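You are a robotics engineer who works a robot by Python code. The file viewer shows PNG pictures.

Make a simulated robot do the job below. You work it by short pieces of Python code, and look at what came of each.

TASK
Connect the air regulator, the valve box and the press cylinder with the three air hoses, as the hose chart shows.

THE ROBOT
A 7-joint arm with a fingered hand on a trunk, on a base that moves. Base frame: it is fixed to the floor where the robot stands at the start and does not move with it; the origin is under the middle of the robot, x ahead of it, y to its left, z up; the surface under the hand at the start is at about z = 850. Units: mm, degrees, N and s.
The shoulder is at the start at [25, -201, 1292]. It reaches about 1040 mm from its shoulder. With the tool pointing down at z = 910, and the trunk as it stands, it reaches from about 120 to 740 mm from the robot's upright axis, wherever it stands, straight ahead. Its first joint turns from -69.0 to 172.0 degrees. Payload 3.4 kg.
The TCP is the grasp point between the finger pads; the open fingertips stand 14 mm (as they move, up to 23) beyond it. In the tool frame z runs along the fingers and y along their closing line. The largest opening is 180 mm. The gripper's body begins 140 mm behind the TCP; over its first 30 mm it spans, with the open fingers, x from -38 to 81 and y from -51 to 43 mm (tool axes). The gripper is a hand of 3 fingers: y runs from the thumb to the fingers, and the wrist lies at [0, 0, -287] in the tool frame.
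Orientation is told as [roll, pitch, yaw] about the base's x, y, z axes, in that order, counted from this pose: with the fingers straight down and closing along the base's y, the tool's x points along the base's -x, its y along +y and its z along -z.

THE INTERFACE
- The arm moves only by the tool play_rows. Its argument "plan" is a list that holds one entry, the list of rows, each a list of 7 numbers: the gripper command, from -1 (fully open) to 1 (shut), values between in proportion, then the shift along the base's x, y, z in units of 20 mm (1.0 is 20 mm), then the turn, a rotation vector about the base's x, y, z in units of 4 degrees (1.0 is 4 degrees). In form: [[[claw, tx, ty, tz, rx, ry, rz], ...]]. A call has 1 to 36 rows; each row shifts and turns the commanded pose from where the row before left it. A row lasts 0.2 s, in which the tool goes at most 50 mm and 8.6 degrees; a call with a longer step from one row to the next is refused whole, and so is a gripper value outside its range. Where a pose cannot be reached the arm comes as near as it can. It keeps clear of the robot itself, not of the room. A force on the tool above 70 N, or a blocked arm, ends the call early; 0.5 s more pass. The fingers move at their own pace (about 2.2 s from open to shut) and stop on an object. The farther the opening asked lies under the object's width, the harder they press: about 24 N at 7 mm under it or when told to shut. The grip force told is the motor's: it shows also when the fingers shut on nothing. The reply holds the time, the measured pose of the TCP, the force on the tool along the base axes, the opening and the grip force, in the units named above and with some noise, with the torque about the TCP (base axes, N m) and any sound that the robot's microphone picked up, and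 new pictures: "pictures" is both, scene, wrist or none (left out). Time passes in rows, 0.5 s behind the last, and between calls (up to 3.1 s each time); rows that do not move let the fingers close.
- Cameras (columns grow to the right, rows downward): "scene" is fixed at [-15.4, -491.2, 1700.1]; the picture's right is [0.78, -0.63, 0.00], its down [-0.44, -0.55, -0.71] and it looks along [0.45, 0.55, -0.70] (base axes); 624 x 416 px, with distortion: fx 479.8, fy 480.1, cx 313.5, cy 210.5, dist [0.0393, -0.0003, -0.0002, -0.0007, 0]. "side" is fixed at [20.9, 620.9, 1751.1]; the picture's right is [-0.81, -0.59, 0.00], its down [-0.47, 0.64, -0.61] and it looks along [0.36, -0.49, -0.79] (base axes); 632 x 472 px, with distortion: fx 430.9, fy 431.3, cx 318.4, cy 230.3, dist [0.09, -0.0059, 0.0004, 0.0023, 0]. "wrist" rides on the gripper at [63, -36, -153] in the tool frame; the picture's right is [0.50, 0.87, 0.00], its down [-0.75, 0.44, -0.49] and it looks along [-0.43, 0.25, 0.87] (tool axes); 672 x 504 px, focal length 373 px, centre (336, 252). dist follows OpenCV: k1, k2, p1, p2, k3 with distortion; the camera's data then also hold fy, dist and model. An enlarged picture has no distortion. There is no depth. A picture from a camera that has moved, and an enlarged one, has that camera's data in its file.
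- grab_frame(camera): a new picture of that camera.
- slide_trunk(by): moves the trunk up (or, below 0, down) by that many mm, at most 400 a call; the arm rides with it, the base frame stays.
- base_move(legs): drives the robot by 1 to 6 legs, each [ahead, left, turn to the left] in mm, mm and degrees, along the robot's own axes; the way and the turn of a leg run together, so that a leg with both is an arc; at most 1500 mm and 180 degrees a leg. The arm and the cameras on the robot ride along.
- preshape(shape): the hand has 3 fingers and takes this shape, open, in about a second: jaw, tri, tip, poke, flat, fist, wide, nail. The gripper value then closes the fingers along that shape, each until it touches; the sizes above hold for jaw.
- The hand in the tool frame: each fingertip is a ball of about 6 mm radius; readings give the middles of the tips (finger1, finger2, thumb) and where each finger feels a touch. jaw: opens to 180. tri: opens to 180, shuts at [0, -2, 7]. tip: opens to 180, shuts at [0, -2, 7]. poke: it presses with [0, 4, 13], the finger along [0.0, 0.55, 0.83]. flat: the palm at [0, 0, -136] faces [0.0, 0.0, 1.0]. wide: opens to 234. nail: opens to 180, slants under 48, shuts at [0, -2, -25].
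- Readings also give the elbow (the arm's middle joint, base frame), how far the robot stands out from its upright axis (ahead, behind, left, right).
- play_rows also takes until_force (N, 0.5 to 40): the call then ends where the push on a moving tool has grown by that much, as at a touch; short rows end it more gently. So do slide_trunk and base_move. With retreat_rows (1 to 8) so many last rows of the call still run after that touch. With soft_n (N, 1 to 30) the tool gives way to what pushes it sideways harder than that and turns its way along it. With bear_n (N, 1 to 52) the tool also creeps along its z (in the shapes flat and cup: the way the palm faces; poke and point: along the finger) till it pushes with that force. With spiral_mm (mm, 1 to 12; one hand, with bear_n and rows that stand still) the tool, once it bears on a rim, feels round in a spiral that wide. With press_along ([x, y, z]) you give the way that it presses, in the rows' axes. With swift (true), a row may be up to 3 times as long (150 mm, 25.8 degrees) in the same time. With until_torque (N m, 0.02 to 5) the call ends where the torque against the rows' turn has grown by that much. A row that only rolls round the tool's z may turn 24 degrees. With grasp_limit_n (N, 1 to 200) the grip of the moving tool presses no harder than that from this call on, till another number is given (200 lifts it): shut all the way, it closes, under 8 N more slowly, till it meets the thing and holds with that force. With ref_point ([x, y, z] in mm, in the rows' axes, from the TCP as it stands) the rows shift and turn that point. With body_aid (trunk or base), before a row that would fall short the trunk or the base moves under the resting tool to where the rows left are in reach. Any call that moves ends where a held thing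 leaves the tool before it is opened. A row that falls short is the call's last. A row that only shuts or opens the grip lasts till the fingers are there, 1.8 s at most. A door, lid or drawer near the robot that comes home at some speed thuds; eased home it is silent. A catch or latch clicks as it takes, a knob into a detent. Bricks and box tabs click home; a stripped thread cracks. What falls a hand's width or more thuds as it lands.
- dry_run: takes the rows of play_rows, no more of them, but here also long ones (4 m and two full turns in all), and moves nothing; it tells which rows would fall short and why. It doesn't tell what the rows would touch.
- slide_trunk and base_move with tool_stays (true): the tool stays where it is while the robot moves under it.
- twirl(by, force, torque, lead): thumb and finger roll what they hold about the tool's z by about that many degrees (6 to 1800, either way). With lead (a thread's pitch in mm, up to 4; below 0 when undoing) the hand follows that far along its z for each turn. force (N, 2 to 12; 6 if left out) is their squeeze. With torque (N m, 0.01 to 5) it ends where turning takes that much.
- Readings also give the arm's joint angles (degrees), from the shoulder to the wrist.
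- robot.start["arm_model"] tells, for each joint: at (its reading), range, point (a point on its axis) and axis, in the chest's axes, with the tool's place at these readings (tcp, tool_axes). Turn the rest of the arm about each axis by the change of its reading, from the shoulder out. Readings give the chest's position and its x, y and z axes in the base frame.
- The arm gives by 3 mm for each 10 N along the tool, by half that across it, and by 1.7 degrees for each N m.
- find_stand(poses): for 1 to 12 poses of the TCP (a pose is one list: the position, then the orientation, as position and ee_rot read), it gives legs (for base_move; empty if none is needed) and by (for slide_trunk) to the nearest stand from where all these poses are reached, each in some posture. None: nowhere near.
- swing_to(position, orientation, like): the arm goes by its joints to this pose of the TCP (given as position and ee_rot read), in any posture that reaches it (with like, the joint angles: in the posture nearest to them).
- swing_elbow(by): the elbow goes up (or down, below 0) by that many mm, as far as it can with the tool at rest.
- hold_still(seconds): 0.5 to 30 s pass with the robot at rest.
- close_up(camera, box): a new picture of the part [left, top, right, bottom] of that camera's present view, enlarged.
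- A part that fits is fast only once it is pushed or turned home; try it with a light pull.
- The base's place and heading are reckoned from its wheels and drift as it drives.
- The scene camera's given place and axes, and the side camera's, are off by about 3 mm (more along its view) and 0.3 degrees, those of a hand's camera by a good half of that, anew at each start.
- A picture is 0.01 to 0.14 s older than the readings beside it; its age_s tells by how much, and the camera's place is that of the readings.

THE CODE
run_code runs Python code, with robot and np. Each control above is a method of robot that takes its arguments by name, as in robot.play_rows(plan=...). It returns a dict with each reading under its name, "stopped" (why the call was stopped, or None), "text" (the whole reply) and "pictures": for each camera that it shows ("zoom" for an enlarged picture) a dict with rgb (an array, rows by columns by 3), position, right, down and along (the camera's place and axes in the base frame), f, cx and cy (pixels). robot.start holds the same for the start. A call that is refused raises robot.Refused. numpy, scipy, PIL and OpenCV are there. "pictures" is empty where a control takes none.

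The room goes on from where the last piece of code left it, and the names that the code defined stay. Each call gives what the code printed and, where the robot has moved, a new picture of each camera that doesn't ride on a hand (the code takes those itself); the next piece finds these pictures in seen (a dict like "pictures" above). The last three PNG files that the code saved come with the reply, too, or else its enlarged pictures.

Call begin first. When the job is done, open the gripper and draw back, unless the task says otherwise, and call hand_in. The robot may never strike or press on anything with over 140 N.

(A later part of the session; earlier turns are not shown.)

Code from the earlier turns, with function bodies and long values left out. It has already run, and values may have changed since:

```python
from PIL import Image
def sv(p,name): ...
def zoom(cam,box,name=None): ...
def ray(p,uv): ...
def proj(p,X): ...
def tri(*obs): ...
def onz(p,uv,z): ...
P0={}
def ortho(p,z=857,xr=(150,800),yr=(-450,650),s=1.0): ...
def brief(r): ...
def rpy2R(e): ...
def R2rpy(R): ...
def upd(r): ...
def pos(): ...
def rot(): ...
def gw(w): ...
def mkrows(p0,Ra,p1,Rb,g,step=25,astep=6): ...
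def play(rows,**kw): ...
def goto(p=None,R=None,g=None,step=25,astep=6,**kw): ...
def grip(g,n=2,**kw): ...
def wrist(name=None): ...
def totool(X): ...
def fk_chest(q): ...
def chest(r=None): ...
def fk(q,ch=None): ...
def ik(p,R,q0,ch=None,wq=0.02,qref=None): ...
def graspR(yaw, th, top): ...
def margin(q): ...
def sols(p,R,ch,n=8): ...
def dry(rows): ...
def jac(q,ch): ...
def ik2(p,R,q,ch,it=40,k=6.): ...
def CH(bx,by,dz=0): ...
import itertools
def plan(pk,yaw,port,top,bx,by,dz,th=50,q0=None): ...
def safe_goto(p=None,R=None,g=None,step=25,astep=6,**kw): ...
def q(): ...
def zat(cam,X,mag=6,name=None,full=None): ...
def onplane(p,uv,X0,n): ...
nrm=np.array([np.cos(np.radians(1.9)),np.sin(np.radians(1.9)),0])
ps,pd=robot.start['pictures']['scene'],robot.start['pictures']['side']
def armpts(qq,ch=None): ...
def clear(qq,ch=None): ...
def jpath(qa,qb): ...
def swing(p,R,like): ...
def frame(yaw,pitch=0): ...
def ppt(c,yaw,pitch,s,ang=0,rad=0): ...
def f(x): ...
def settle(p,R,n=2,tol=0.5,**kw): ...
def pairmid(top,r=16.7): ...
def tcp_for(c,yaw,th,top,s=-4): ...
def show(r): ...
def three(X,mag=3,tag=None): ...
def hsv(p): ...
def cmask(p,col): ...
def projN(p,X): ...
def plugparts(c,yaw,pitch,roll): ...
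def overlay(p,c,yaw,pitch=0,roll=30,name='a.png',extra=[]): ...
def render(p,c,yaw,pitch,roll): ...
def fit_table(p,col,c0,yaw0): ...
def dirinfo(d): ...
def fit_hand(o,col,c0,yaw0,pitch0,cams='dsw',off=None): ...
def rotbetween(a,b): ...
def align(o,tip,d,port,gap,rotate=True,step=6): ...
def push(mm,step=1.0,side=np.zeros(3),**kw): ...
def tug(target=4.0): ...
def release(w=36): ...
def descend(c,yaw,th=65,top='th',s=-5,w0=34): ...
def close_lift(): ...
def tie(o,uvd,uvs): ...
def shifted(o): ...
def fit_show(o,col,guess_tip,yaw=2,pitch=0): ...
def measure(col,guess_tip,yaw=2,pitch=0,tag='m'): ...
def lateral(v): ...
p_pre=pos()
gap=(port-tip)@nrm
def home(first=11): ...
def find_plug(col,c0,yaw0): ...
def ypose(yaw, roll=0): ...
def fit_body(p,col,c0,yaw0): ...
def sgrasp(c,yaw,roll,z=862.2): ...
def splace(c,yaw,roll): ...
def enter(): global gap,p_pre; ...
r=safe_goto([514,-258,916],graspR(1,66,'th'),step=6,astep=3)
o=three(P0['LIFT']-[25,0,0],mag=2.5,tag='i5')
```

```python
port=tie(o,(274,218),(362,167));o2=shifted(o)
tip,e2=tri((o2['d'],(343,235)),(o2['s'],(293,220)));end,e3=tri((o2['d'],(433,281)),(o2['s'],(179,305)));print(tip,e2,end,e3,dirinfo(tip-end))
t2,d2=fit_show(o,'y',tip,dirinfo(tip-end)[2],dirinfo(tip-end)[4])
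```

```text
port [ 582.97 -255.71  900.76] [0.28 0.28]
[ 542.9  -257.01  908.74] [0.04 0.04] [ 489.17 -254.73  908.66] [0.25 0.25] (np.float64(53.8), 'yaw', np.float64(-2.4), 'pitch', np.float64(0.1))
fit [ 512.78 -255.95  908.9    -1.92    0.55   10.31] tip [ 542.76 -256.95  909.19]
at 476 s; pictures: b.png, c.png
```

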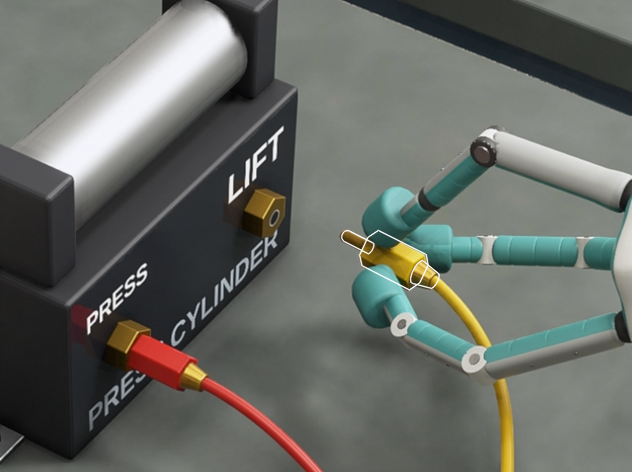

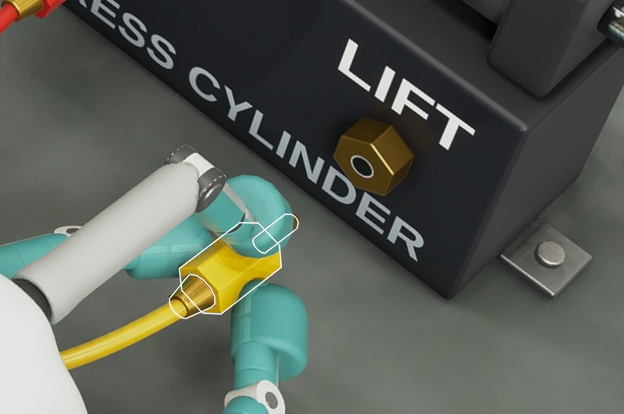

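```python
dd=(tip-end)/np.linalg.norm(tip-end)+d2
r=align(o,(tip+t2)/2,dd,port,9);show(r);print(q())
o,tip,d=measure('y',port-9*nrm);print('port-tip',port-tip)
```

```text
t 478.5 pos [546.9, -259.5, 907.1] rot [-65.6, 0.3, 94.7] F [0.4, -0.1, 0.2] T [-0.02, 0.0, -0.04] w 16.4 ff 9.7 stop None
  tips [[12.7, 7.1, 7.6], [-11.9, 6.8, 6.8], [-0.4, -9.4, 6.6]] touch [[8.5, 6.7, 7.0], [-9.1, 7.0, 7.2], [0.2, -4.1, 8.0]] meanF None None
[   1.1   58.7  -24.    83.1    2.9   -2.3 -124. ]
fit [ 543.21 -257.65  900.25    1.7    -0.11    9.71] tip [ 573.2  -256.76  900.19]
port-tip [9.77 1.04 0.57]
at 479 s; pictures: scene, side, a.png, b.png, c.png
```

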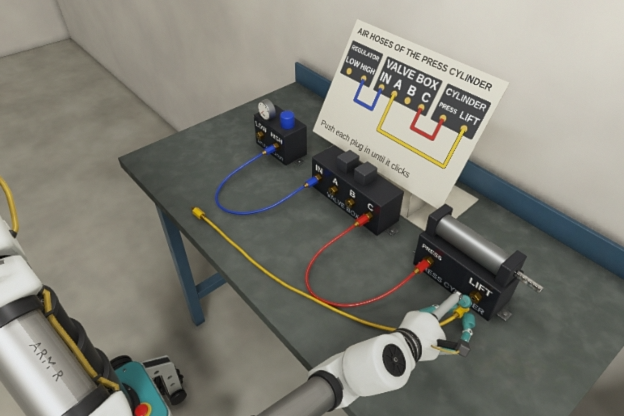

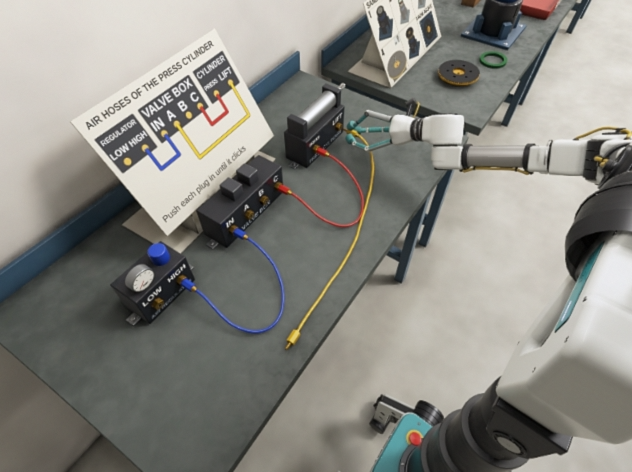

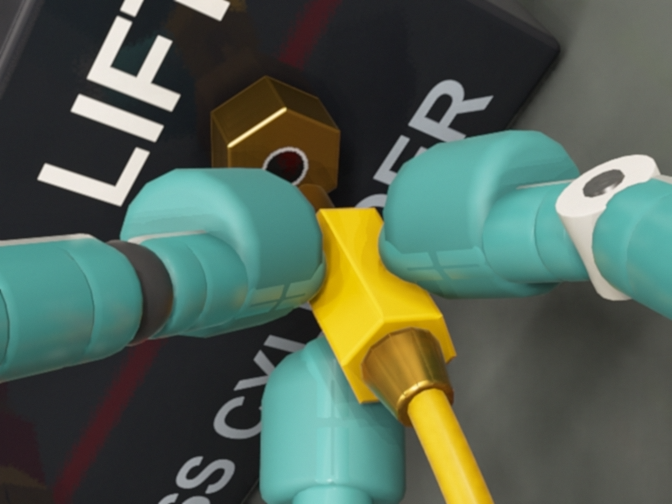

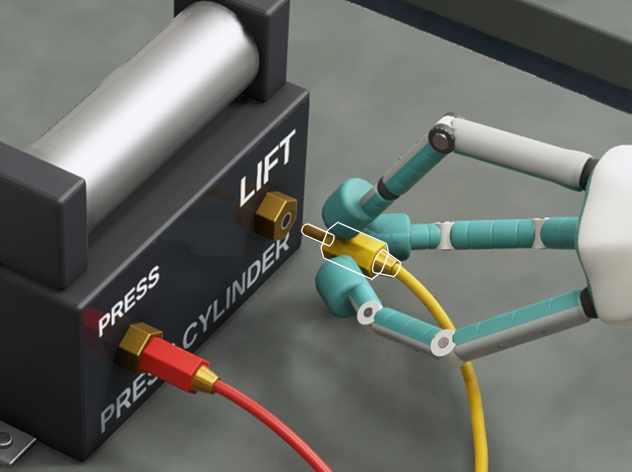

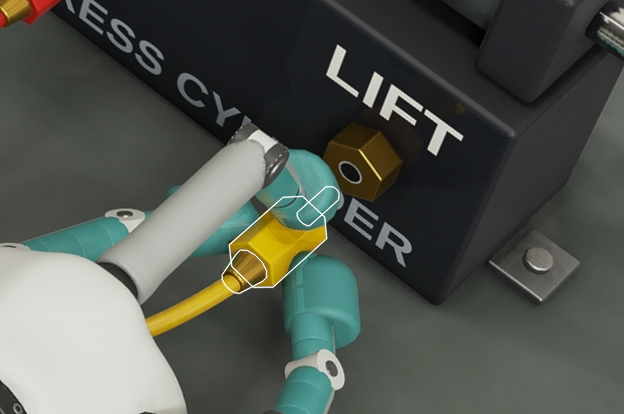

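```python
dep=enter()
three(port-12*nrm);
```

```text
t 479.7 pos [550.0, -257.5, 909.0] rot [-65.6, 0.3, 94.7] F [-0.6, -0.7, -1.0] T [-0.03, -0.03, 0.0] w 16.4 ff 10.0 stop None
  tips [[12.7, 7.1, 7.6], [-11.9, 6.8, 6.8], [-0.4, -9.4, 6.6]] touch [[9.1, 7.3, 6.6], [-8.5, 7.0, 6.5], [-0.2, -4.7, 8.0]] meanF None None
[]
miss [ 0.03 -0.98 -1.23]
t 481.1 pos [551.7, -257.4, 906.3] rot [-65.6, 0.3, 94.7] F [-0.4, 0.1, 0.1] T [0.02, 0.01, -0.02] w 16.4 ff 10.5 stop None
  tips [[12.7, 7.1, 7.6], [-11.9, 6.8, 6.8], [-0.4, -9.4, 6.6]] touch [[8.2, 6.5, 7.0], [-9.4, 6.6, 6.7], [0.3, -3.9, 7.9]] meanF None None
[]
miss [ 0.04 -1.12  1.37]
t 483.9 pos [560.0, -257.4, 905.9] rot [-65.6, 0.3, 94.7] F [-3.2, 0.9, 0.2] T [0.02, 0.0, -0.03] w 17.7 ff 10.1 stop None
  tips [[12.7, 7.1, 7.6], [-11.9, 6.8, 6.8], [0.9, -8.0, 4.7]] touch [[9.3, 7.6, 6.7], [-10.0, 7.1, 6.6], [-0.6, -4.3, 7.3]] meanF None None
[]
depth 3.3606966446758584 [-0.06  1.66 -1.2 ]
at 484 s; pictures: scene, side, a.png, b.png, c.png
```

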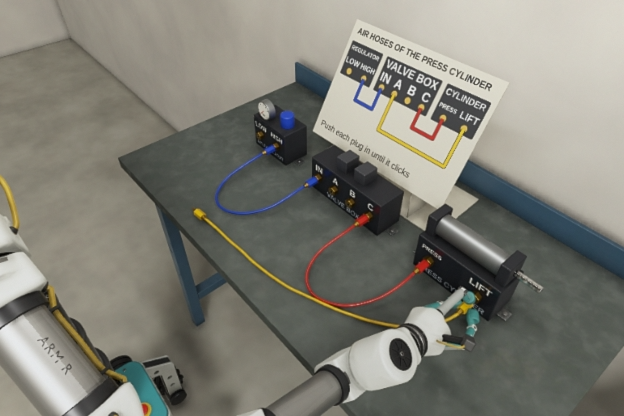

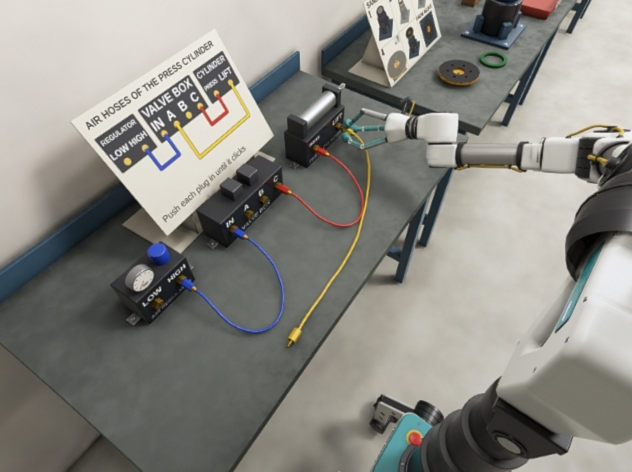

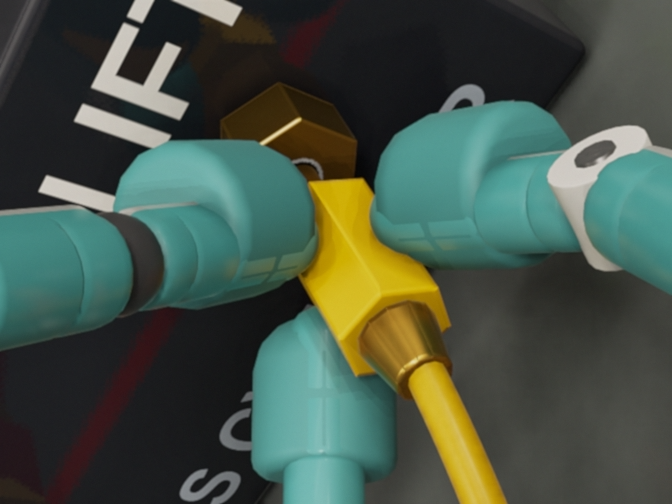

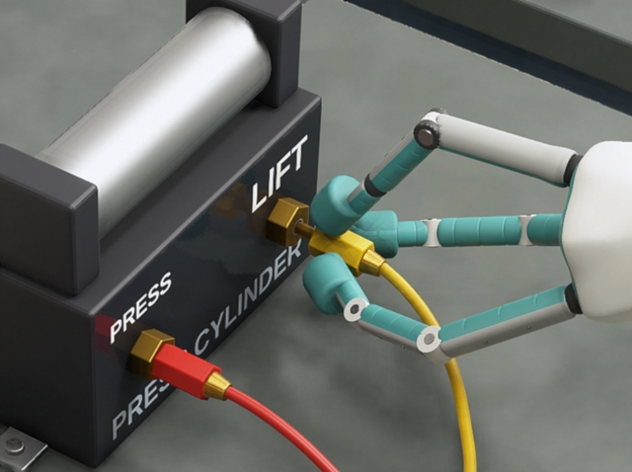

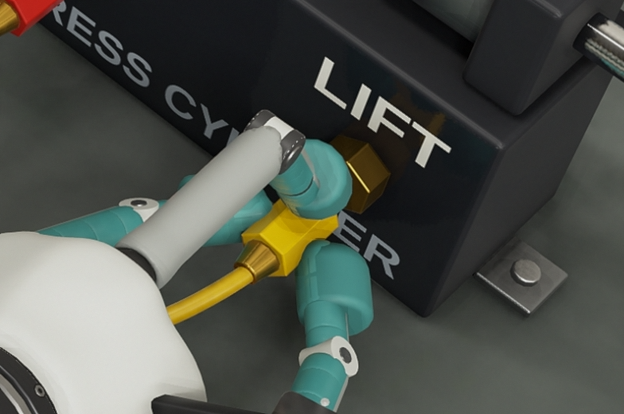

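```python
r=push(3,step=0.7,side=np.array([0,-0.5,1.0]),until_force=5);print('depth',(pos()-p_pre)@nrm-gap)
ok=home(first=9)
if ok: r=push(1.5,step=0.7,until_force=6);print('depth',(pos()-p_pre)@nrm-gap)
three(port-12*nrm);
```

```text
t 485.3 pos [563.8, -258.6, 907.1] rot [-65.5, 0.3, 94.7] F [-4.4, 1.1, 0.1] T [0.07, 0.01, -0.01] w 17.6 ff 10.0 stop None
  tips [[13.0, 7.2, 6.9], [-11.9, 6.8, 6.8], [0.9, -8.0, 4.7]] touch [[8.8, 8.0, 6.5], [-9.1, 6.3, 7.3], [0.1, -3.0, 6.6]] meanF None None
[]
depth 7.118821251188258
t 488.4 pos [569.3, -258.1, 908.9] rot [-65.4, 0.3, 94.6] F [-11.5, 1.9, 0.5] T [0.01, 0.07, 0.01] w 18.6 ff 15.8 stop None
  tips [[12.4, 7.9, 6.0], [-12.9, 7.7, 6.4], [0.4, -6.5, 4.6]] touch [[9.5, 8.5, 5.8], [-9.4, 7.7, 5.5], [0.1, -1.8, 5.9]] meanF None None
[]
depth 12.632375028062185
t 489.8 pos [570.9, -257.5, 909.4] rot [-65.2, 0.3, 94.7] F [-14.1, 0.6, 2.0] T [0.01, 0.08, 0.04] w 18.4 ff 15.8 stop None
  tips [[13.0, 7.8, 6.6], [-12.9, 7.7, 6.4], [0.4, -6.5, 4.6]] touch [[9.2, 8.1, 6.4], [-8.9, 7.8, 5.7], [-0.3, -2.3, 6.6]] meanF None None
[]
depth 14.251388480602134
t 491.2 pos [574.7, -258.1, 910.4] rot [-65.3, 0.3, 94.7] F [-11.4, 1.4, 1.6] T [0.02, 0.08, 0.01] w 17.6 ff 15.3 stop None
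  tips [[12.0, 7.8, 6.4], [-12.9, 7.7, 6.4], [0.4, -6.5, 4.6]] touch [[9.0, 7.9, 5.9], [-9.7, 8.2, 6.1], [-0.3, -2.8, 6.2]] meanF None None
['heard: snap']
depth 18.029406194147764
t 492.4 pos [575.0, -258.2, 910.5] rot [-65.3, 0.3, 94.7] F [-13.6, 0.8, 2.7] T [0.0, 0.08, -0.04] w 18.2 ff 15.9 stop None
  tips [[12.0, 7.8, 6.4], [-12.9, 7.7, 6.4], [0.4, -6.5, 4.6]] touch [[9.1, 8.1, 6.1], [-9.8, 7.8, 6.2], [0.6, -2.7, 6.5]] meanF None None
[]
depth 18.325925741091396
at 492 s; pictures: scene, side, a.png, b.png, c.png
```

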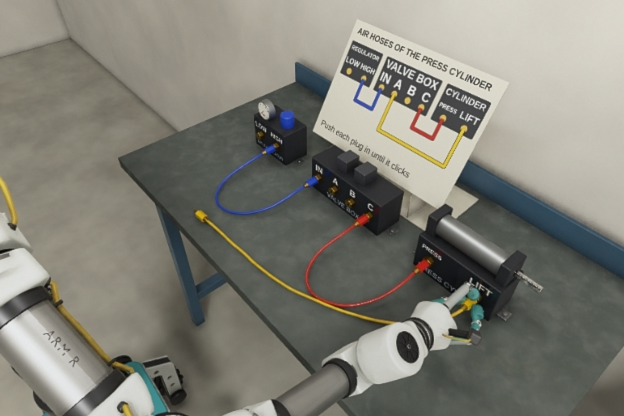

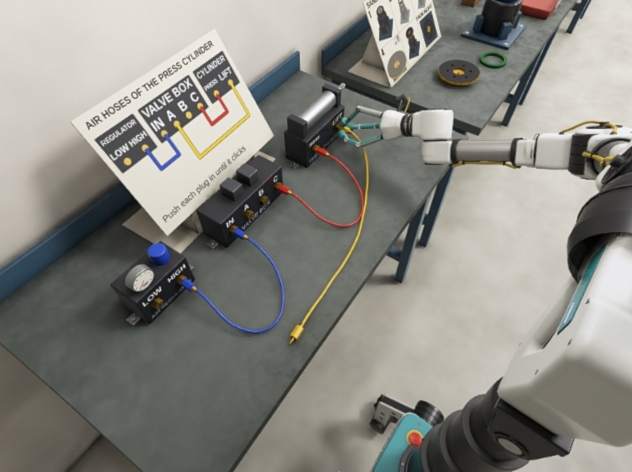

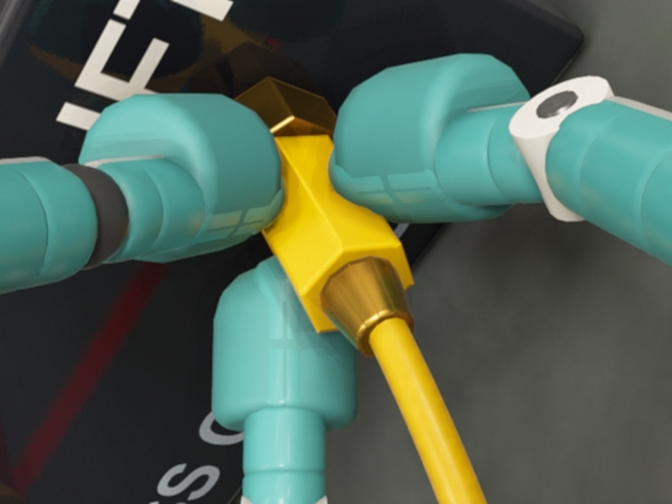

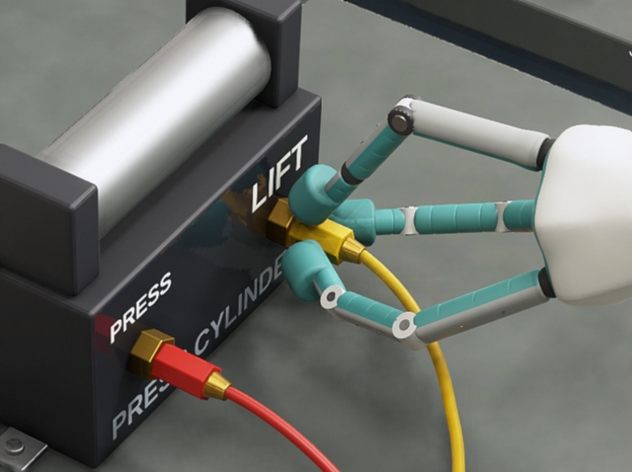

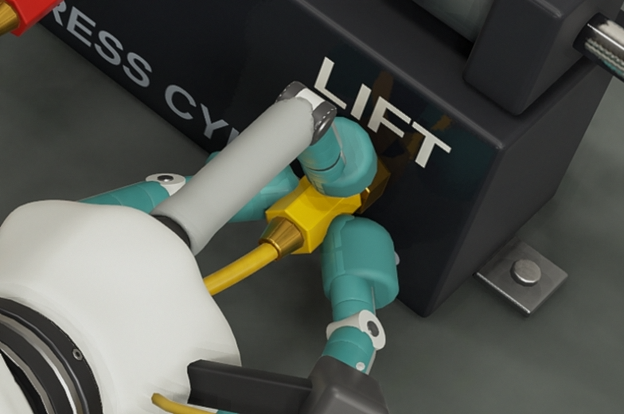

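```python
tug();release()
r=safe_goto([470,-255,1045])
zat('side',port-12*nrm,name='b.png');zat('scene',port-12*nrm,name='c.png')
Image.fromarray(ortho(robot.grab_frame(camera='scene')['pictures']['scene'])).save('a.png')
res=[]
for bx,by,dz in itertools.product([-250,-180,-115],[400,480,560,620],[0,60]):
    m,qs=plan([300,330,870],100,[578,160,905],'th',bx,by,dz,th=65,q0=np.array([20,70,-55,110,-30,-35,-75.]));res.append((m,bx,by,dz,qs))
res.sort(key=lambda a:-a[0])
for a in res[:10]:print(np.round(a[0]),a[1:4],a[4][0].round(0),a[4][-1].round(0))
```

```text
moved -4.0 pos [574.2, -258.2, 910.0] F [-7.12, 0.88, 2.72] None
 moved -3.9 pos [572.7, -257.3, 909.2] F [-0.01, 1.82, 1.04] None
 moved -1.4 pos [572.4, -257.4, 909.1] F [2.21, 2.09, 0.81] None
 moved -0.8 pos [572.4, -257.4, 909.2] F [3.03, 1.94, 0.44] None
 moved -0.8 pos [573.0, -259.6, 909.8] F [5.53, 2.48, 0.3] None
t 503.9 pos [572.9, -259.6, 910.0] rot [-65.3, 0.3, 94.7] F [0.4, 0.1, 0.2] T [-0.01, -0.03, -0.01] w 37.3 ff 0.0 stop None
  tips [[21.7, 12.4, 5.6], [-22.0, 12.6, 6.5], [-0.1, -24.4, 7.0]] touch None meanF [0.51, 0.28, 0.23] None
t 506.0 pos [548.1, -257.9, 941.9] rot [-65.5, 0.4, 94.7] F [0.1, -0.5, -0.3] T [0.01, 0.02, 0.0] w 36.8 ff 0.0 stop None
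  tips [[21.7, 12.4, 5.6], [-22.5, 13.4, 8.2], [-0.1, -24.4, 7.0]] touch None meanF None None
t 507.9 pos [499.4, -257.8, 1011.4] rot [-65.5, 0.3, 94.7] F [0.3, -0.4, -0.3] T [0.0, 0.01, 0.02] w 36.8 ff 0.1 stop None
  tips [[21.7, 12.4, 5.6], [-21.8, 12.1, 9.6], [-0.1, -24.4, 7.0]] touch None meanF None None
48.0 (-250, 400, 0) [ 42.  43. -67.  87. -11. -38. -99.] [  60.   43.  -96.   62.  -24.   67. -117.]
46.0 (-180, 400, 60) [ 30.  45. -64.  91. -25. -38. -90.] [  35.   43.  -64.   67.  -49.   69. -112.]
43.0 (-115, 400, 60) [ 23.  51. -64. 101. -30. -42. -86.] [  19.   45.  -46.   79.  -60.   70. -106.]
42.0 (-180, 400, 0) [ 34.  50. -66. 100. -16. -43. -95.] [  47.   51.  -80.   77.  -37.   62. -111.]
42.0 (-250, 400, 60) [ 37.  38. -65.  77. -21. -31. -93.] [  48.   36.  -79.   50.  -37.   73. -118.]
40.0 (-180, 480, 0) [ 32.  57. -63.  97. -16. -33. -92.] [  38.   53.  -63.   70.  -44.   75. -112.]
37.0 (-250, 480, 0) [ 41.  50. -66.  84. -10. -29. -97.] [  56.   46.  -87.   54.  -29.   78. -119.]
37.0 (-115, 480, 0) [ 25.  64. -61. 106. -23. -37. -85.] [  17.   54.  -38.   82.  -56.   78. -105.]
35.0 (-180, 480, 60) [ 28.  52. -60.  87. -27. -28. -86.] [  31.   45.  -54.   60.  -52.   80. -116.]
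35.0 (-115, 480, 60) [ 20.  59. -60.  97. -33. -32. -79.] [  15.   47.  -36.   73.  -61.   80. -111.]
at 509 s; pictures: scene, side, b.png, c.png, a.png
```

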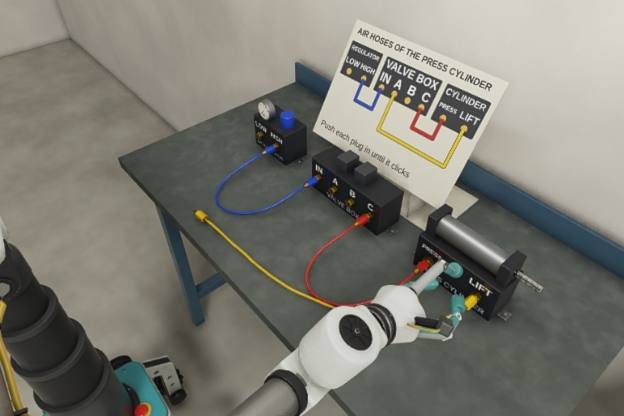

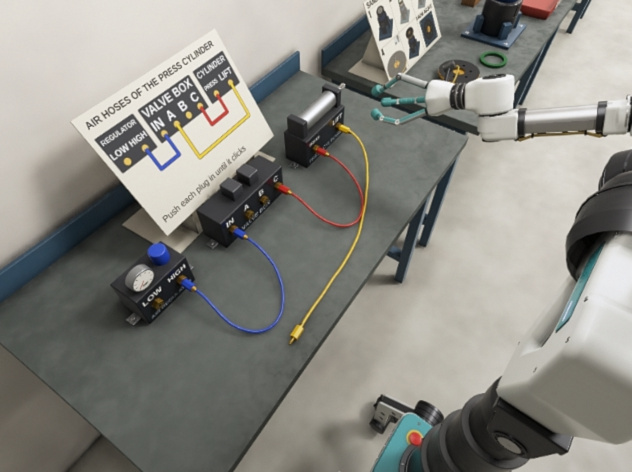

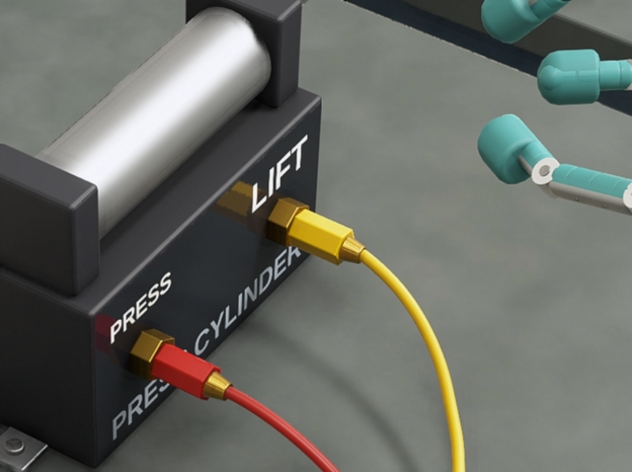

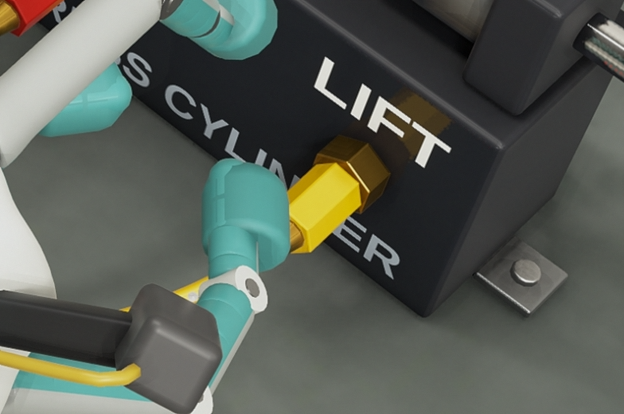

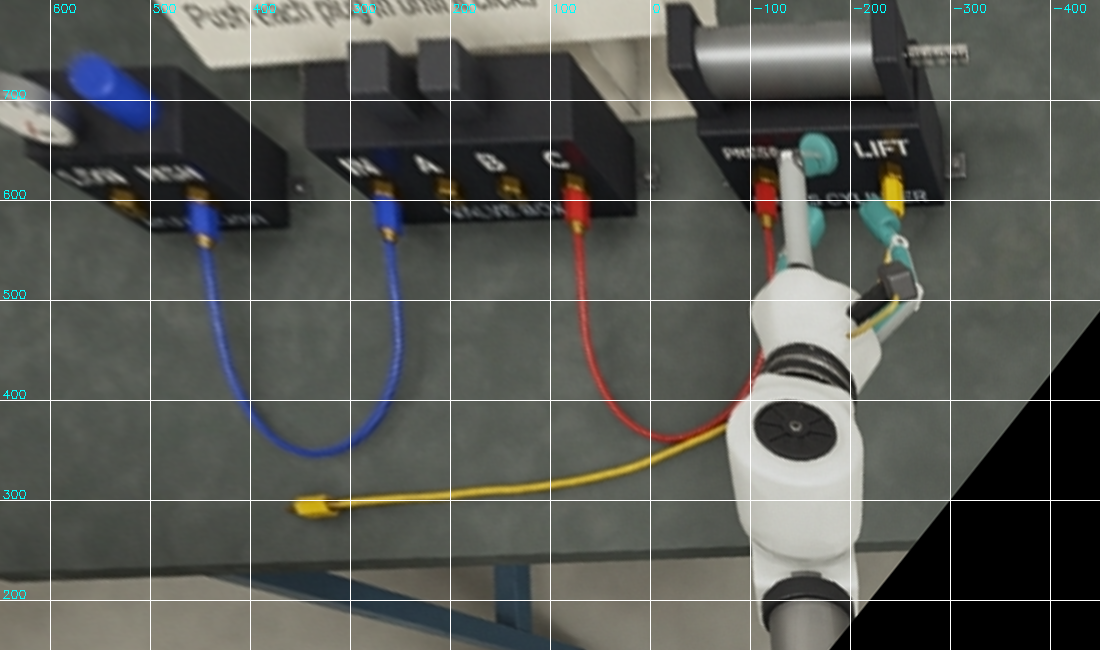

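```python
r=upd(robot.base_move(legs=[[-65,145,0]]));brief(r);print(r['robot x, y, heading'],q())
cY=onz(ps,(201,215),861)+[7,-2,-2];yY=96;print(cY)
pg,Rg=tcp_for(cY,yY,65,'th',s=-5)
r=safe_goto([440,130,1030],graspR(20,65,'th'));print(q(),clear(q()))
qq,e,pts=ik2(pg+[10,-10,130],Rg,np.array([45,48,-70,80,-40,65,-110.]),chest(),it=12);print(qq,e,pts[3],clear(qq))
jp=jpath(q(),qq);print(jp)
assert jp[0]>50 and e<1
r=swing(pg+[10,-10,130],Rg,qq)
r=safe_goto(pg-20*frame(yY)[0]+[0,0,42],Rg,g=gw(55),step=12);show(r);print(q(),r['elbow'],clear(q()))
pp=zat('wrist',cY,mag=2.5)
x=fit_table(pp,'y',cY,yY);print(x,cY);overlay(pp,[x[0],x[1],859],x[2],0,x[3])
```

```text
t 511.1 pos [405.6, -115.6, 1039.8] rot [-65.5, 0.0, 94.8] F [-0.9, 0.3, 0.1] T [0.03, -0.03, 0.04] w 36.8 ff 0.0 stop None
[-174.9, 420.5, 0.0] [ -43.6   72.8   17.3  107.4    1.    -7.7 -109.8]
[300.11 329.46 859.  ]
[   6.8   69.4  -36.1  121.1    0.7  -25.  -117.2] 181.7696113415725
[  46.22   57.47  -69.71   83.33  -40.02   64.77 -101.34] 9.695179878555221e-09 [  17.04  -90.   1193.94] 142.0135945129639
(np.float64(142.0135945129639), array([[ 436.,  146., 1040.],
       [ 451.,  200., 1065.],
       [ 441.,  255., 1073.],
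       [ 409.,  299., 1062.],
       [ 362.,  321., 1034.],
       [ 311.,  312., 1000.]]))
t 518.4 pos [311.5, 312.3, 999.3] rot [-65.2, 0.0, -174.2] F [0.3, -0.6, -0.4] T [0.01, -0.03, 0.01] w 36.8 ff 0.1 stop None
[  46.5   58.   -70.3   84.9  -39.9   63.6 -100.8] [19.2, -93.4, 1195.5]
t 520.4 pos [301.6, 302.9, 911.9] rot [-65.2, 0.0, -174.2] F [-0.5, 0.3, -0.1] T [-0.04, 0.02, -0.01] w 55.7 ff 0.0 stop None
  tips [[29.2, 17.5, 7.1], [-29.0, 16.4, 6.3], [0.1, -34.3, 7.0]] touch None meanF None None
[  39.6   53.8  -70.4   76.1  -39.5   64.1 -110.9] [10.4, -71.4, 1158.1] 57.11189696436611
[295.37 329.88  95.87  27.16] [300.11 329.46 859.  ]
at 520 s; pictures: scene, side, a.png
```

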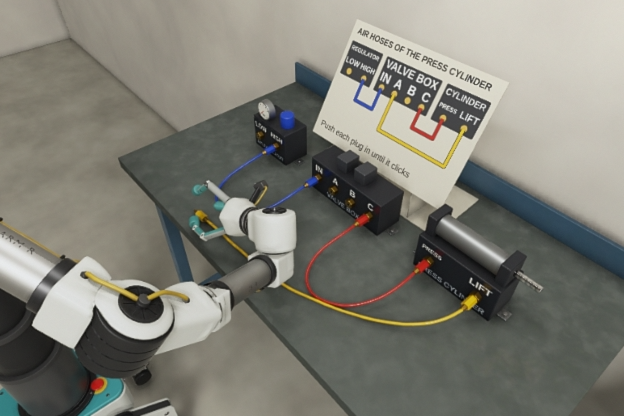

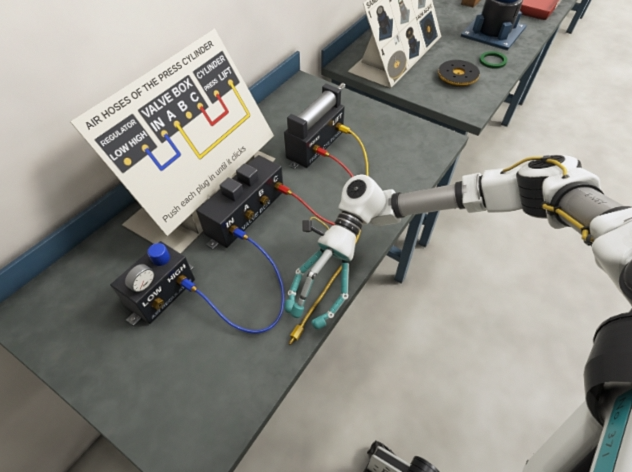

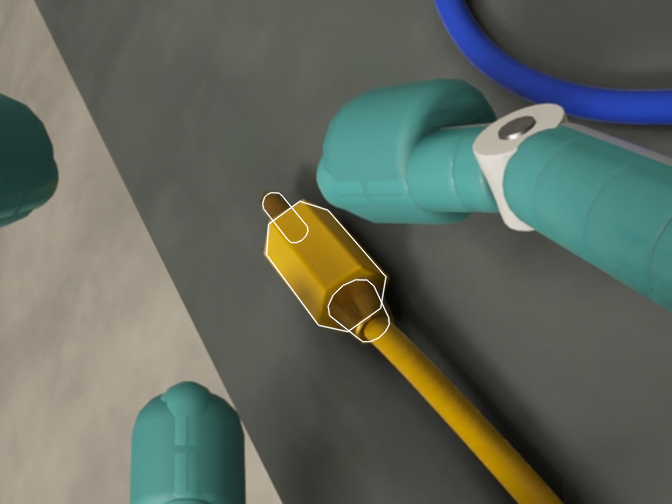

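```python
cY=np.array([296.9,330.2,859]);pg,Rg=descend(cY,95.9,w0=33)
three(cY);
```

```text
t 523.6 pos [298.0, 322.0, 890.7] rot [-64.9, -0.1, -174.2] F [-0.4, 0.3, 0.0] T [0.03, 0.02, -0.02] w 32.9 ff 0.0 stop None
  tips [[19.8, 10.6, 6.6], [-19.5, 10.3, 6.9], [0.0, -23.1, 6.7]] touch None meanF None None
STOPPED stopped in row 14: the force on the tool changed by as much as was asked; the commanded pose now lies on the row's line, as far along as the tool got
t 526.9 pos [297.8, 322.5, 871.0] rot [-64.9, -0.1, -174.2] F [0.0, 0.7, 2.3] T [0.02, -0.02, 0.0] w 31.2 ff 0.0 stop stopped in row 14: the force on the tool changed by as much as was asked; the commanded pose now lies on the row's line, as far along as the tool got
  tips [[20.0, 10.0, 8.3], [-19.5, 10.3, 6.9], [0.0, -23.1, 6.7]] touch [[27.0, 18.7, 7.4], [-26.7, 19.6, 6.8], None] meanF None None
wanted [297.7  322.43 869.53] lateral miss -0.10373000214369424
at 527 s; pictures: scene, side, a.png, b.png, c.png
```

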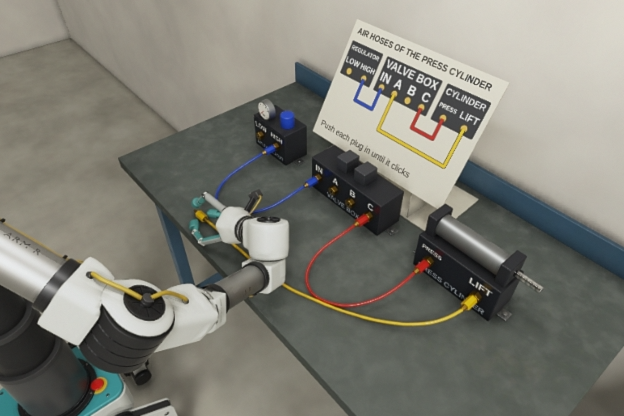

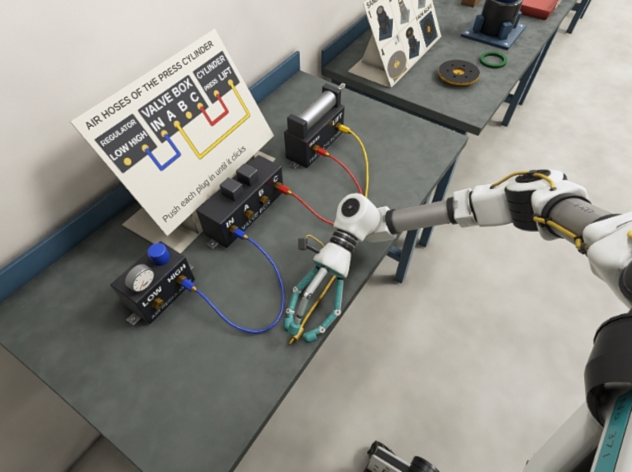

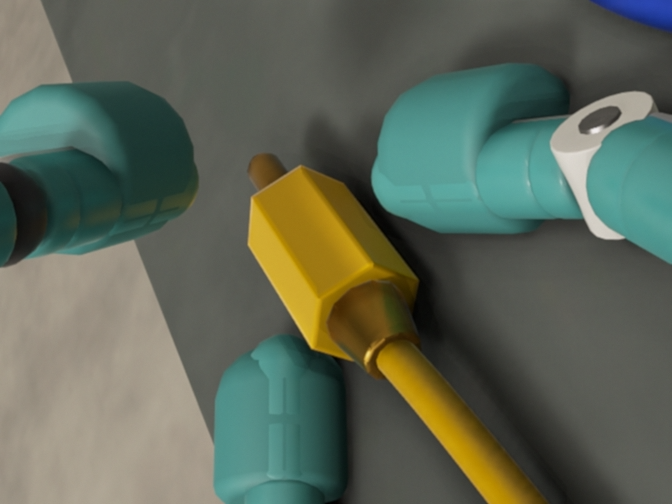

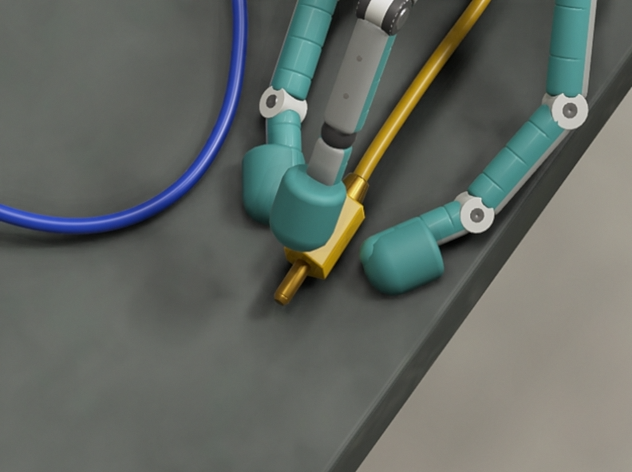

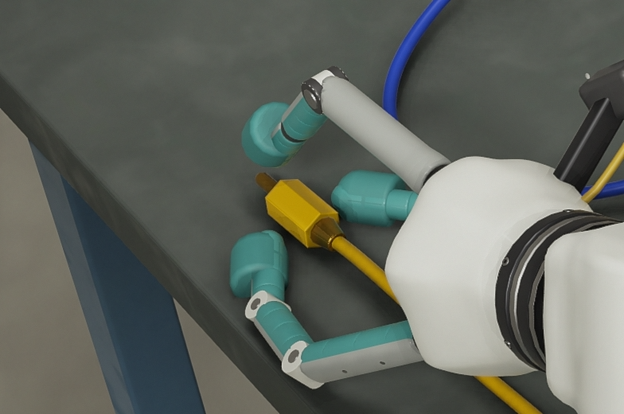

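```python
close_lift()
three(pos()+rot()@[0,5,7]);
```

```text
t 528.1 pos [297.7, 322.5, 870.5] rot [-64.9, -0.1, -174.2] F [-0.4, 0.5, 0.4] T [0.03, -0.03, 0.01] w 23.8 ff 0.1 stop None
  tips [[17.5, 10.5, 7.4], [-17.0, 9.9, 7.3], [0.1, -18.7, 8.2]] touch None meanF [0.03, 0.11, 0.43] None
STOPPED stopped in row 6: the force on the tool changed by as much as was asked; the commanded pose now lies on the row's line, as far along as the tool got
t 529.9 pos [298.3, 322.8, 869.5] rot [-64.9, -0.1, -174.2] F [0.5, 1.2, 2.1] T [-0.01, 0.02, 0.02] w 24.2 ff 0.0 stop stopped in row 6: the force on the tool changed by as much as was asked; the commanded pose now lies on the row's line, as far along as the tool got
  tips [[16.0, 8.7, 7.1], [-16.5, 8.5, 7.6], [0.1, -18.7, 8.2]] touch [[23.2, 17.1, 7.2], [-22.9, 17.9, 6.5], None] meanF None None
t 531.1 pos [297.8, 322.9, 867.5] rot [-64.9, -0.1, -174.2] F [0.8, -0.3, 0.0] T [0.01, 0.01, 0.03] w 19.8 ff 2.1 stop None
  tips [[13.7, 5.5, 6.2], [-14.5, 6.2, 6.2], [0.5, -12.1, 6.0]] touch [[9.6, 5.7, 6.1], [-9.5, 5.1, 6.3], None] meanF [-0.07, -0.13, 0.61] None
t 532.0 pos [297.8, 323.0, 867.5] rot [-64.9, -0.1, -174.2] F [0.2, -1.4, 0.0] T [0.02, 0.04, 0.05] w 19.5 ff 8.1 stop None
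  tips [[12.4, 5.6, 5.5], [-12.7, 6.1, 6.1], [0.6, -11.0, 5.4]] touch [[8.8, 5.1, 6.5], [-9.5, 5.5, 5.6], [-0.9, -6.3, 7.3]] meanF [-0.07, -0.06, 0.17] None
t 534.1 pos [296.8, 322.7, 881.8] rot [-64.9, -0.1, -174.2] F [0.6, -0.9, -0.5] T [0.05, 0.0, 0.01] w 19.5 ff 8.3 stop None
  tips [[12.4, 5.6, 5.5], [-12.7, 6.1, 6.1], [0.6, -11.0, 5.4]] touch [[8.7, 6.2, 6.2], [-9.2, 4.6, 6.3], [0.4, -6.1, 6.8]] meanF [0.07, 0.06, -0.06] None
t 535.3 pos [296.8, 322.8, 881.7] rot [-64.9, -0.1, -174.2] F [0.0, -1.4, -0.1] T [0.01, -0.01, -0.02] w 19.4 ff 10.3 stop None
  tips [[12.4, 5.6, 5.5], [-12.7, 6.1, 6.1], [0.0, -9.9, 4.9]] touch [[7.8, 7.0, 6.2], [-9.8, 4.8, 5.7], [-0.5, -6.2, 7.2]] meanF [-0.05, -0.27, -0.37] None
at 535 s; pictures: scene, side, a.png, b.png, c.png
```

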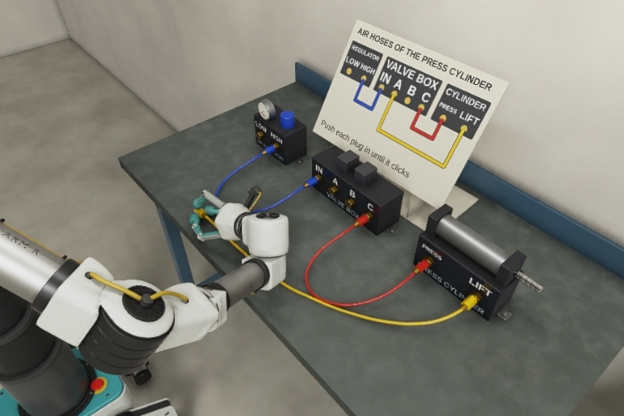

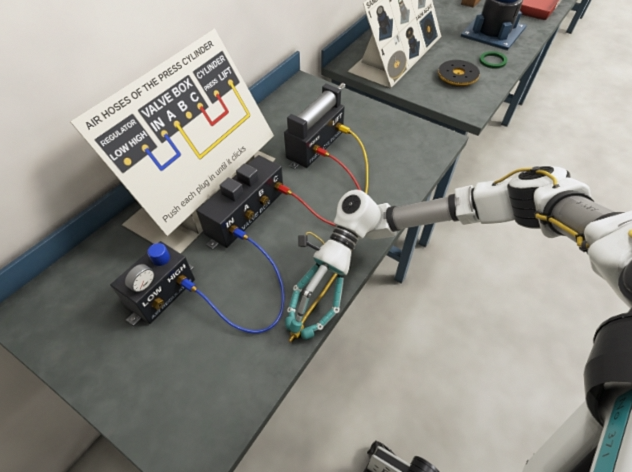

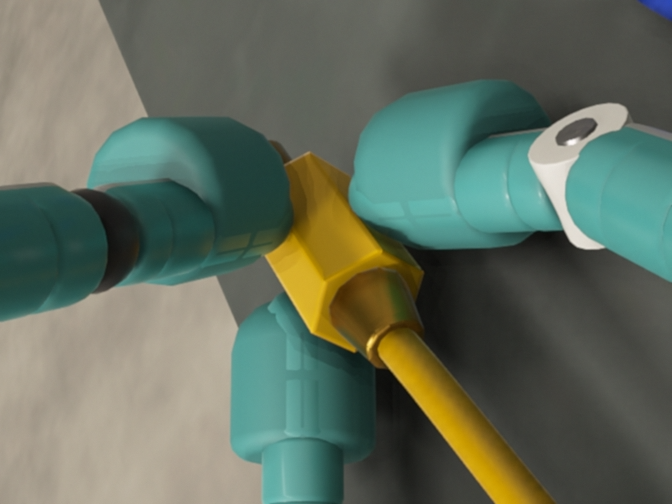

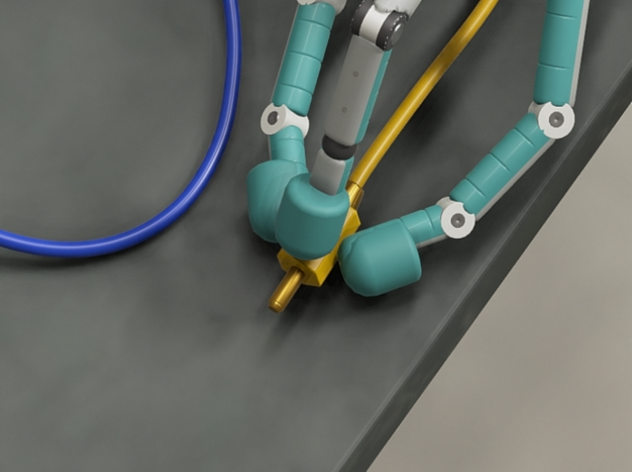

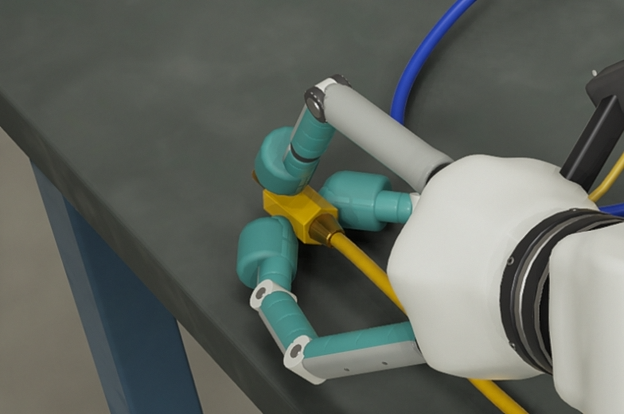

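```python
r=safe_goto(pos()+[5,-35,55],step=8);show(r)
r=safe_goto([420,215,940],graspR(50,65,'th'),step=8,astep=3);show(r);print(q(),clear(q()))
r=safe_goto([495,162,930],graspR(3,65,'th'),step=8,astep=3);show(r);print(q(),clear(q()))
r=safe_goto([501,160,916],graspR(1,65,'th'),step=6,astep=3);show(r);print(q(),clear(q()))
o=three(P0['A']-[25,0,0],mag=2.5,tag='i6');
```

```text
t 537.7 pos [304.6, 287.3, 936.3] rot [-64.9, -0.1, -174.2] F [1.1, 0.5, -0.5] T [0.01, 0.0, -0.01] w 19.3 ff 10.3 stop None
  tips [[13.4, 6.3, 5.5], [-12.7, 6.1, 6.1], [0.0, -9.9, 4.9]] touch [[8.4, 5.8, 6.2], [-9.1, 6.4, 5.4], [-0.2, -6.4, 6.8]] meanF None None
t 542.2 pos [420.1, 216.0, 940.0] rot [-65.0, 0.3, 140.1] F [0.1, 0.6, -0.4] T [-0.02, -0.01, 0.0] w 20.2 ff 10.1 stop None
  tips [[13.4, 6.3, 5.5], [-12.3, 6.8, 6.5], [0.0, -9.9, 4.9]] touch [[9.1, 7.6, 5.7], [-10.7, 6.2, 6.0], [-0.8, -5.5, 7.3]] meanF None None
[  25.    64.5  -58.3   93.9  -28.3   19.4 -100.1] 85.5365395124162
t 545.9 pos [493.6, 160.2, 930.2] rot [-64.8, 0.2, 92.9] F [-0.4, -1.3, 0.7] T [0.02, -0.02, 0.0] w 19.4 ff 9.9 stop None
  tips [[13.4, 6.0, 6.1], [-12.3, 6.8, 6.5], [0.1, -9.9, 6.1]] touch [[10.0, 5.5, 5.7], [-8.9, 6.4, 5.2], [0.0, -6.4, 7.4]] meanF None None
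[ 23.   52.9 -59.2 104.  -23.  -41.5 -93.5] 74.74231535208276
t 546.9 pos [502.3, 163.9, 916.6] rot [-64.9, -0.3, 91.4] F [0.4, 0.5, -0.4] T [0.02, -0.02, -0.02] w 19.4 ff 9.9 stop None
  tips [[13.4, 6.0, 6.1], [-12.3, 6.8, 6.5], [0.1, -9.9, 6.1]] touch [[9.8, 6.2, 5.8], [-9.1, 6.3, 6.5], [0.8, -4.7, 7.5]] meanF None None
[ 22.6  50.2 -58.8 100.7 -24.9 -41.6 -92.1] 59.531146190269965
at 547 s; pictures: scene, side, a.png, b.png, c.png
```

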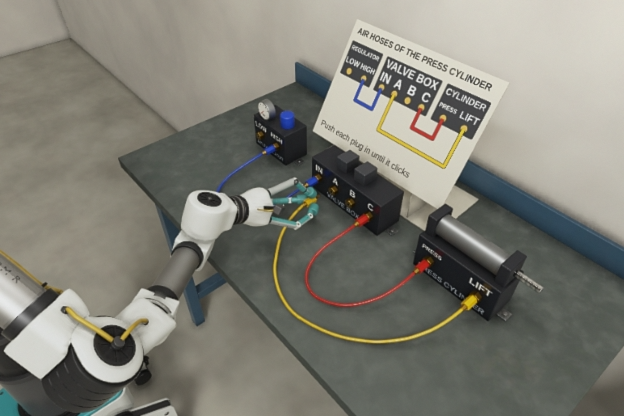

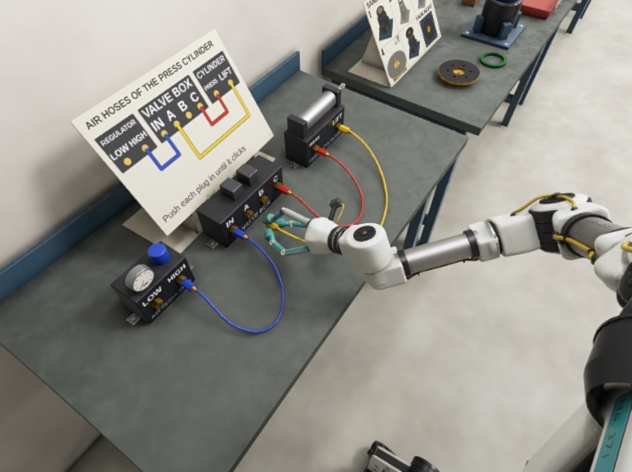

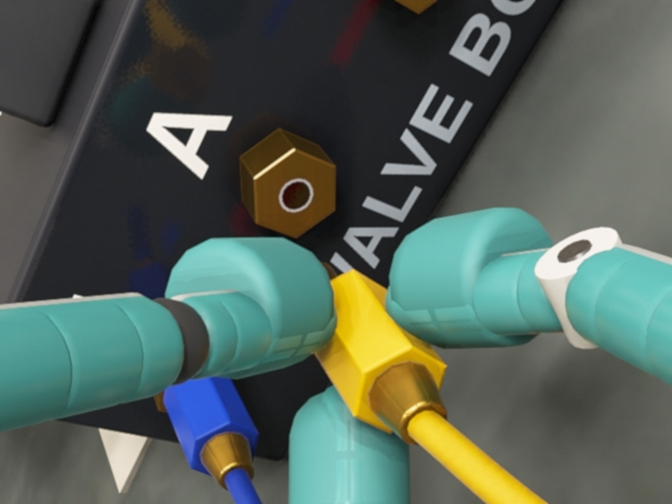

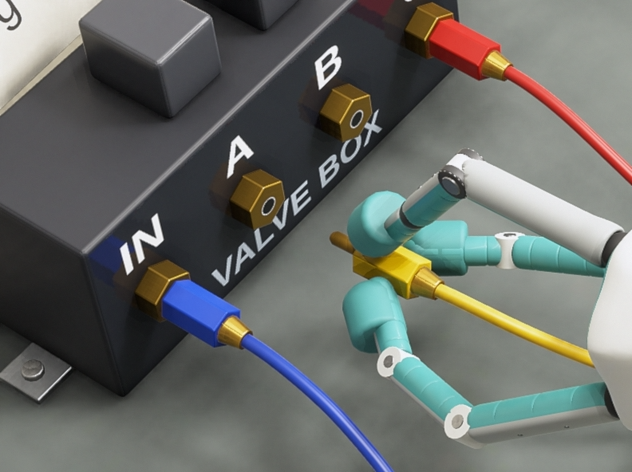

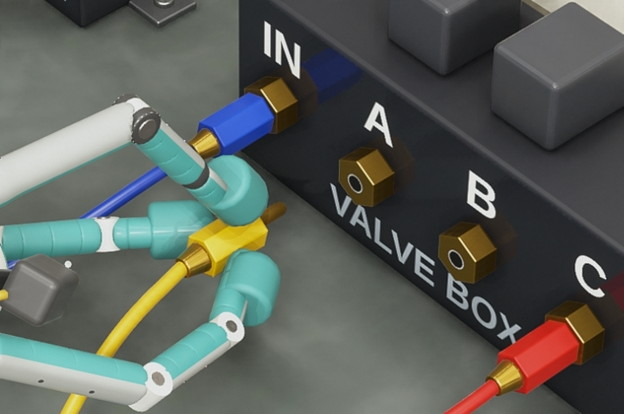

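```python
port=tie(o,(268,206),(354.5,184));o2=shifted(o)
tip,e2=tri((o2['d'],(334,237)),(o2['s'],(283,207)));end,e3=tri((o2['d'],(439,289)),(o2['s'],(183,267)));print(tip,e2,end,e3,dirinfo(tip-end))
t2,d2=fit_show(o,'y',tip,dirinfo(tip-end)[2],dirinfo(tip-end)[4])
dd=(tip-end)/np.linalg.norm(tip-end)+d2
assert np.linalg.norm(t2-tip)<2
r=align(o,(tip+t2)/2,dd,port,8);show(r)
o,tip,d=measure('y',port-8*nrm);print('port-tip',port-tip)
```

```text
port [568.95 162.46 901.61] [1.07 1.07]
[530.83 163.03 910.  ] [0.52 0.52] [476.98 159.37 911.97] [0.37 0.37] (np.float64(54.0), 'yaw', np.float64(3.9), 'pitch', np.float64(-2.1))
fit [500.71 161.28 911.09   3.62  -0.85  44.21] tip [530.64 163.17 910.64]
t 550.6 pos [532.3, 163.6, 907.3] rot [-66.2, -0.1, 89.9] F [0.1, 1.2, -0.8] T [0.02, -0.01, 0.08] w 19.6 ff 9.9 stop None
  tips [[13.5, 7.7, 6.1], [-12.9, 6.6, 5.7], [0.1, -9.9, 6.1]] touch [[9.0, 6.2, 6.5], [-8.9, 6.6, 6.9], [-1.1, -5.5, 7.2]] meanF None None
fit [530.42 161.41 902.51   2.1    0.32  39.21] tip [560.4  162.51 902.68]
port-tip [ 8.55 -0.05 -1.06]
at 551 s; pictures: scene, side, a.png, b.png, c.png
```

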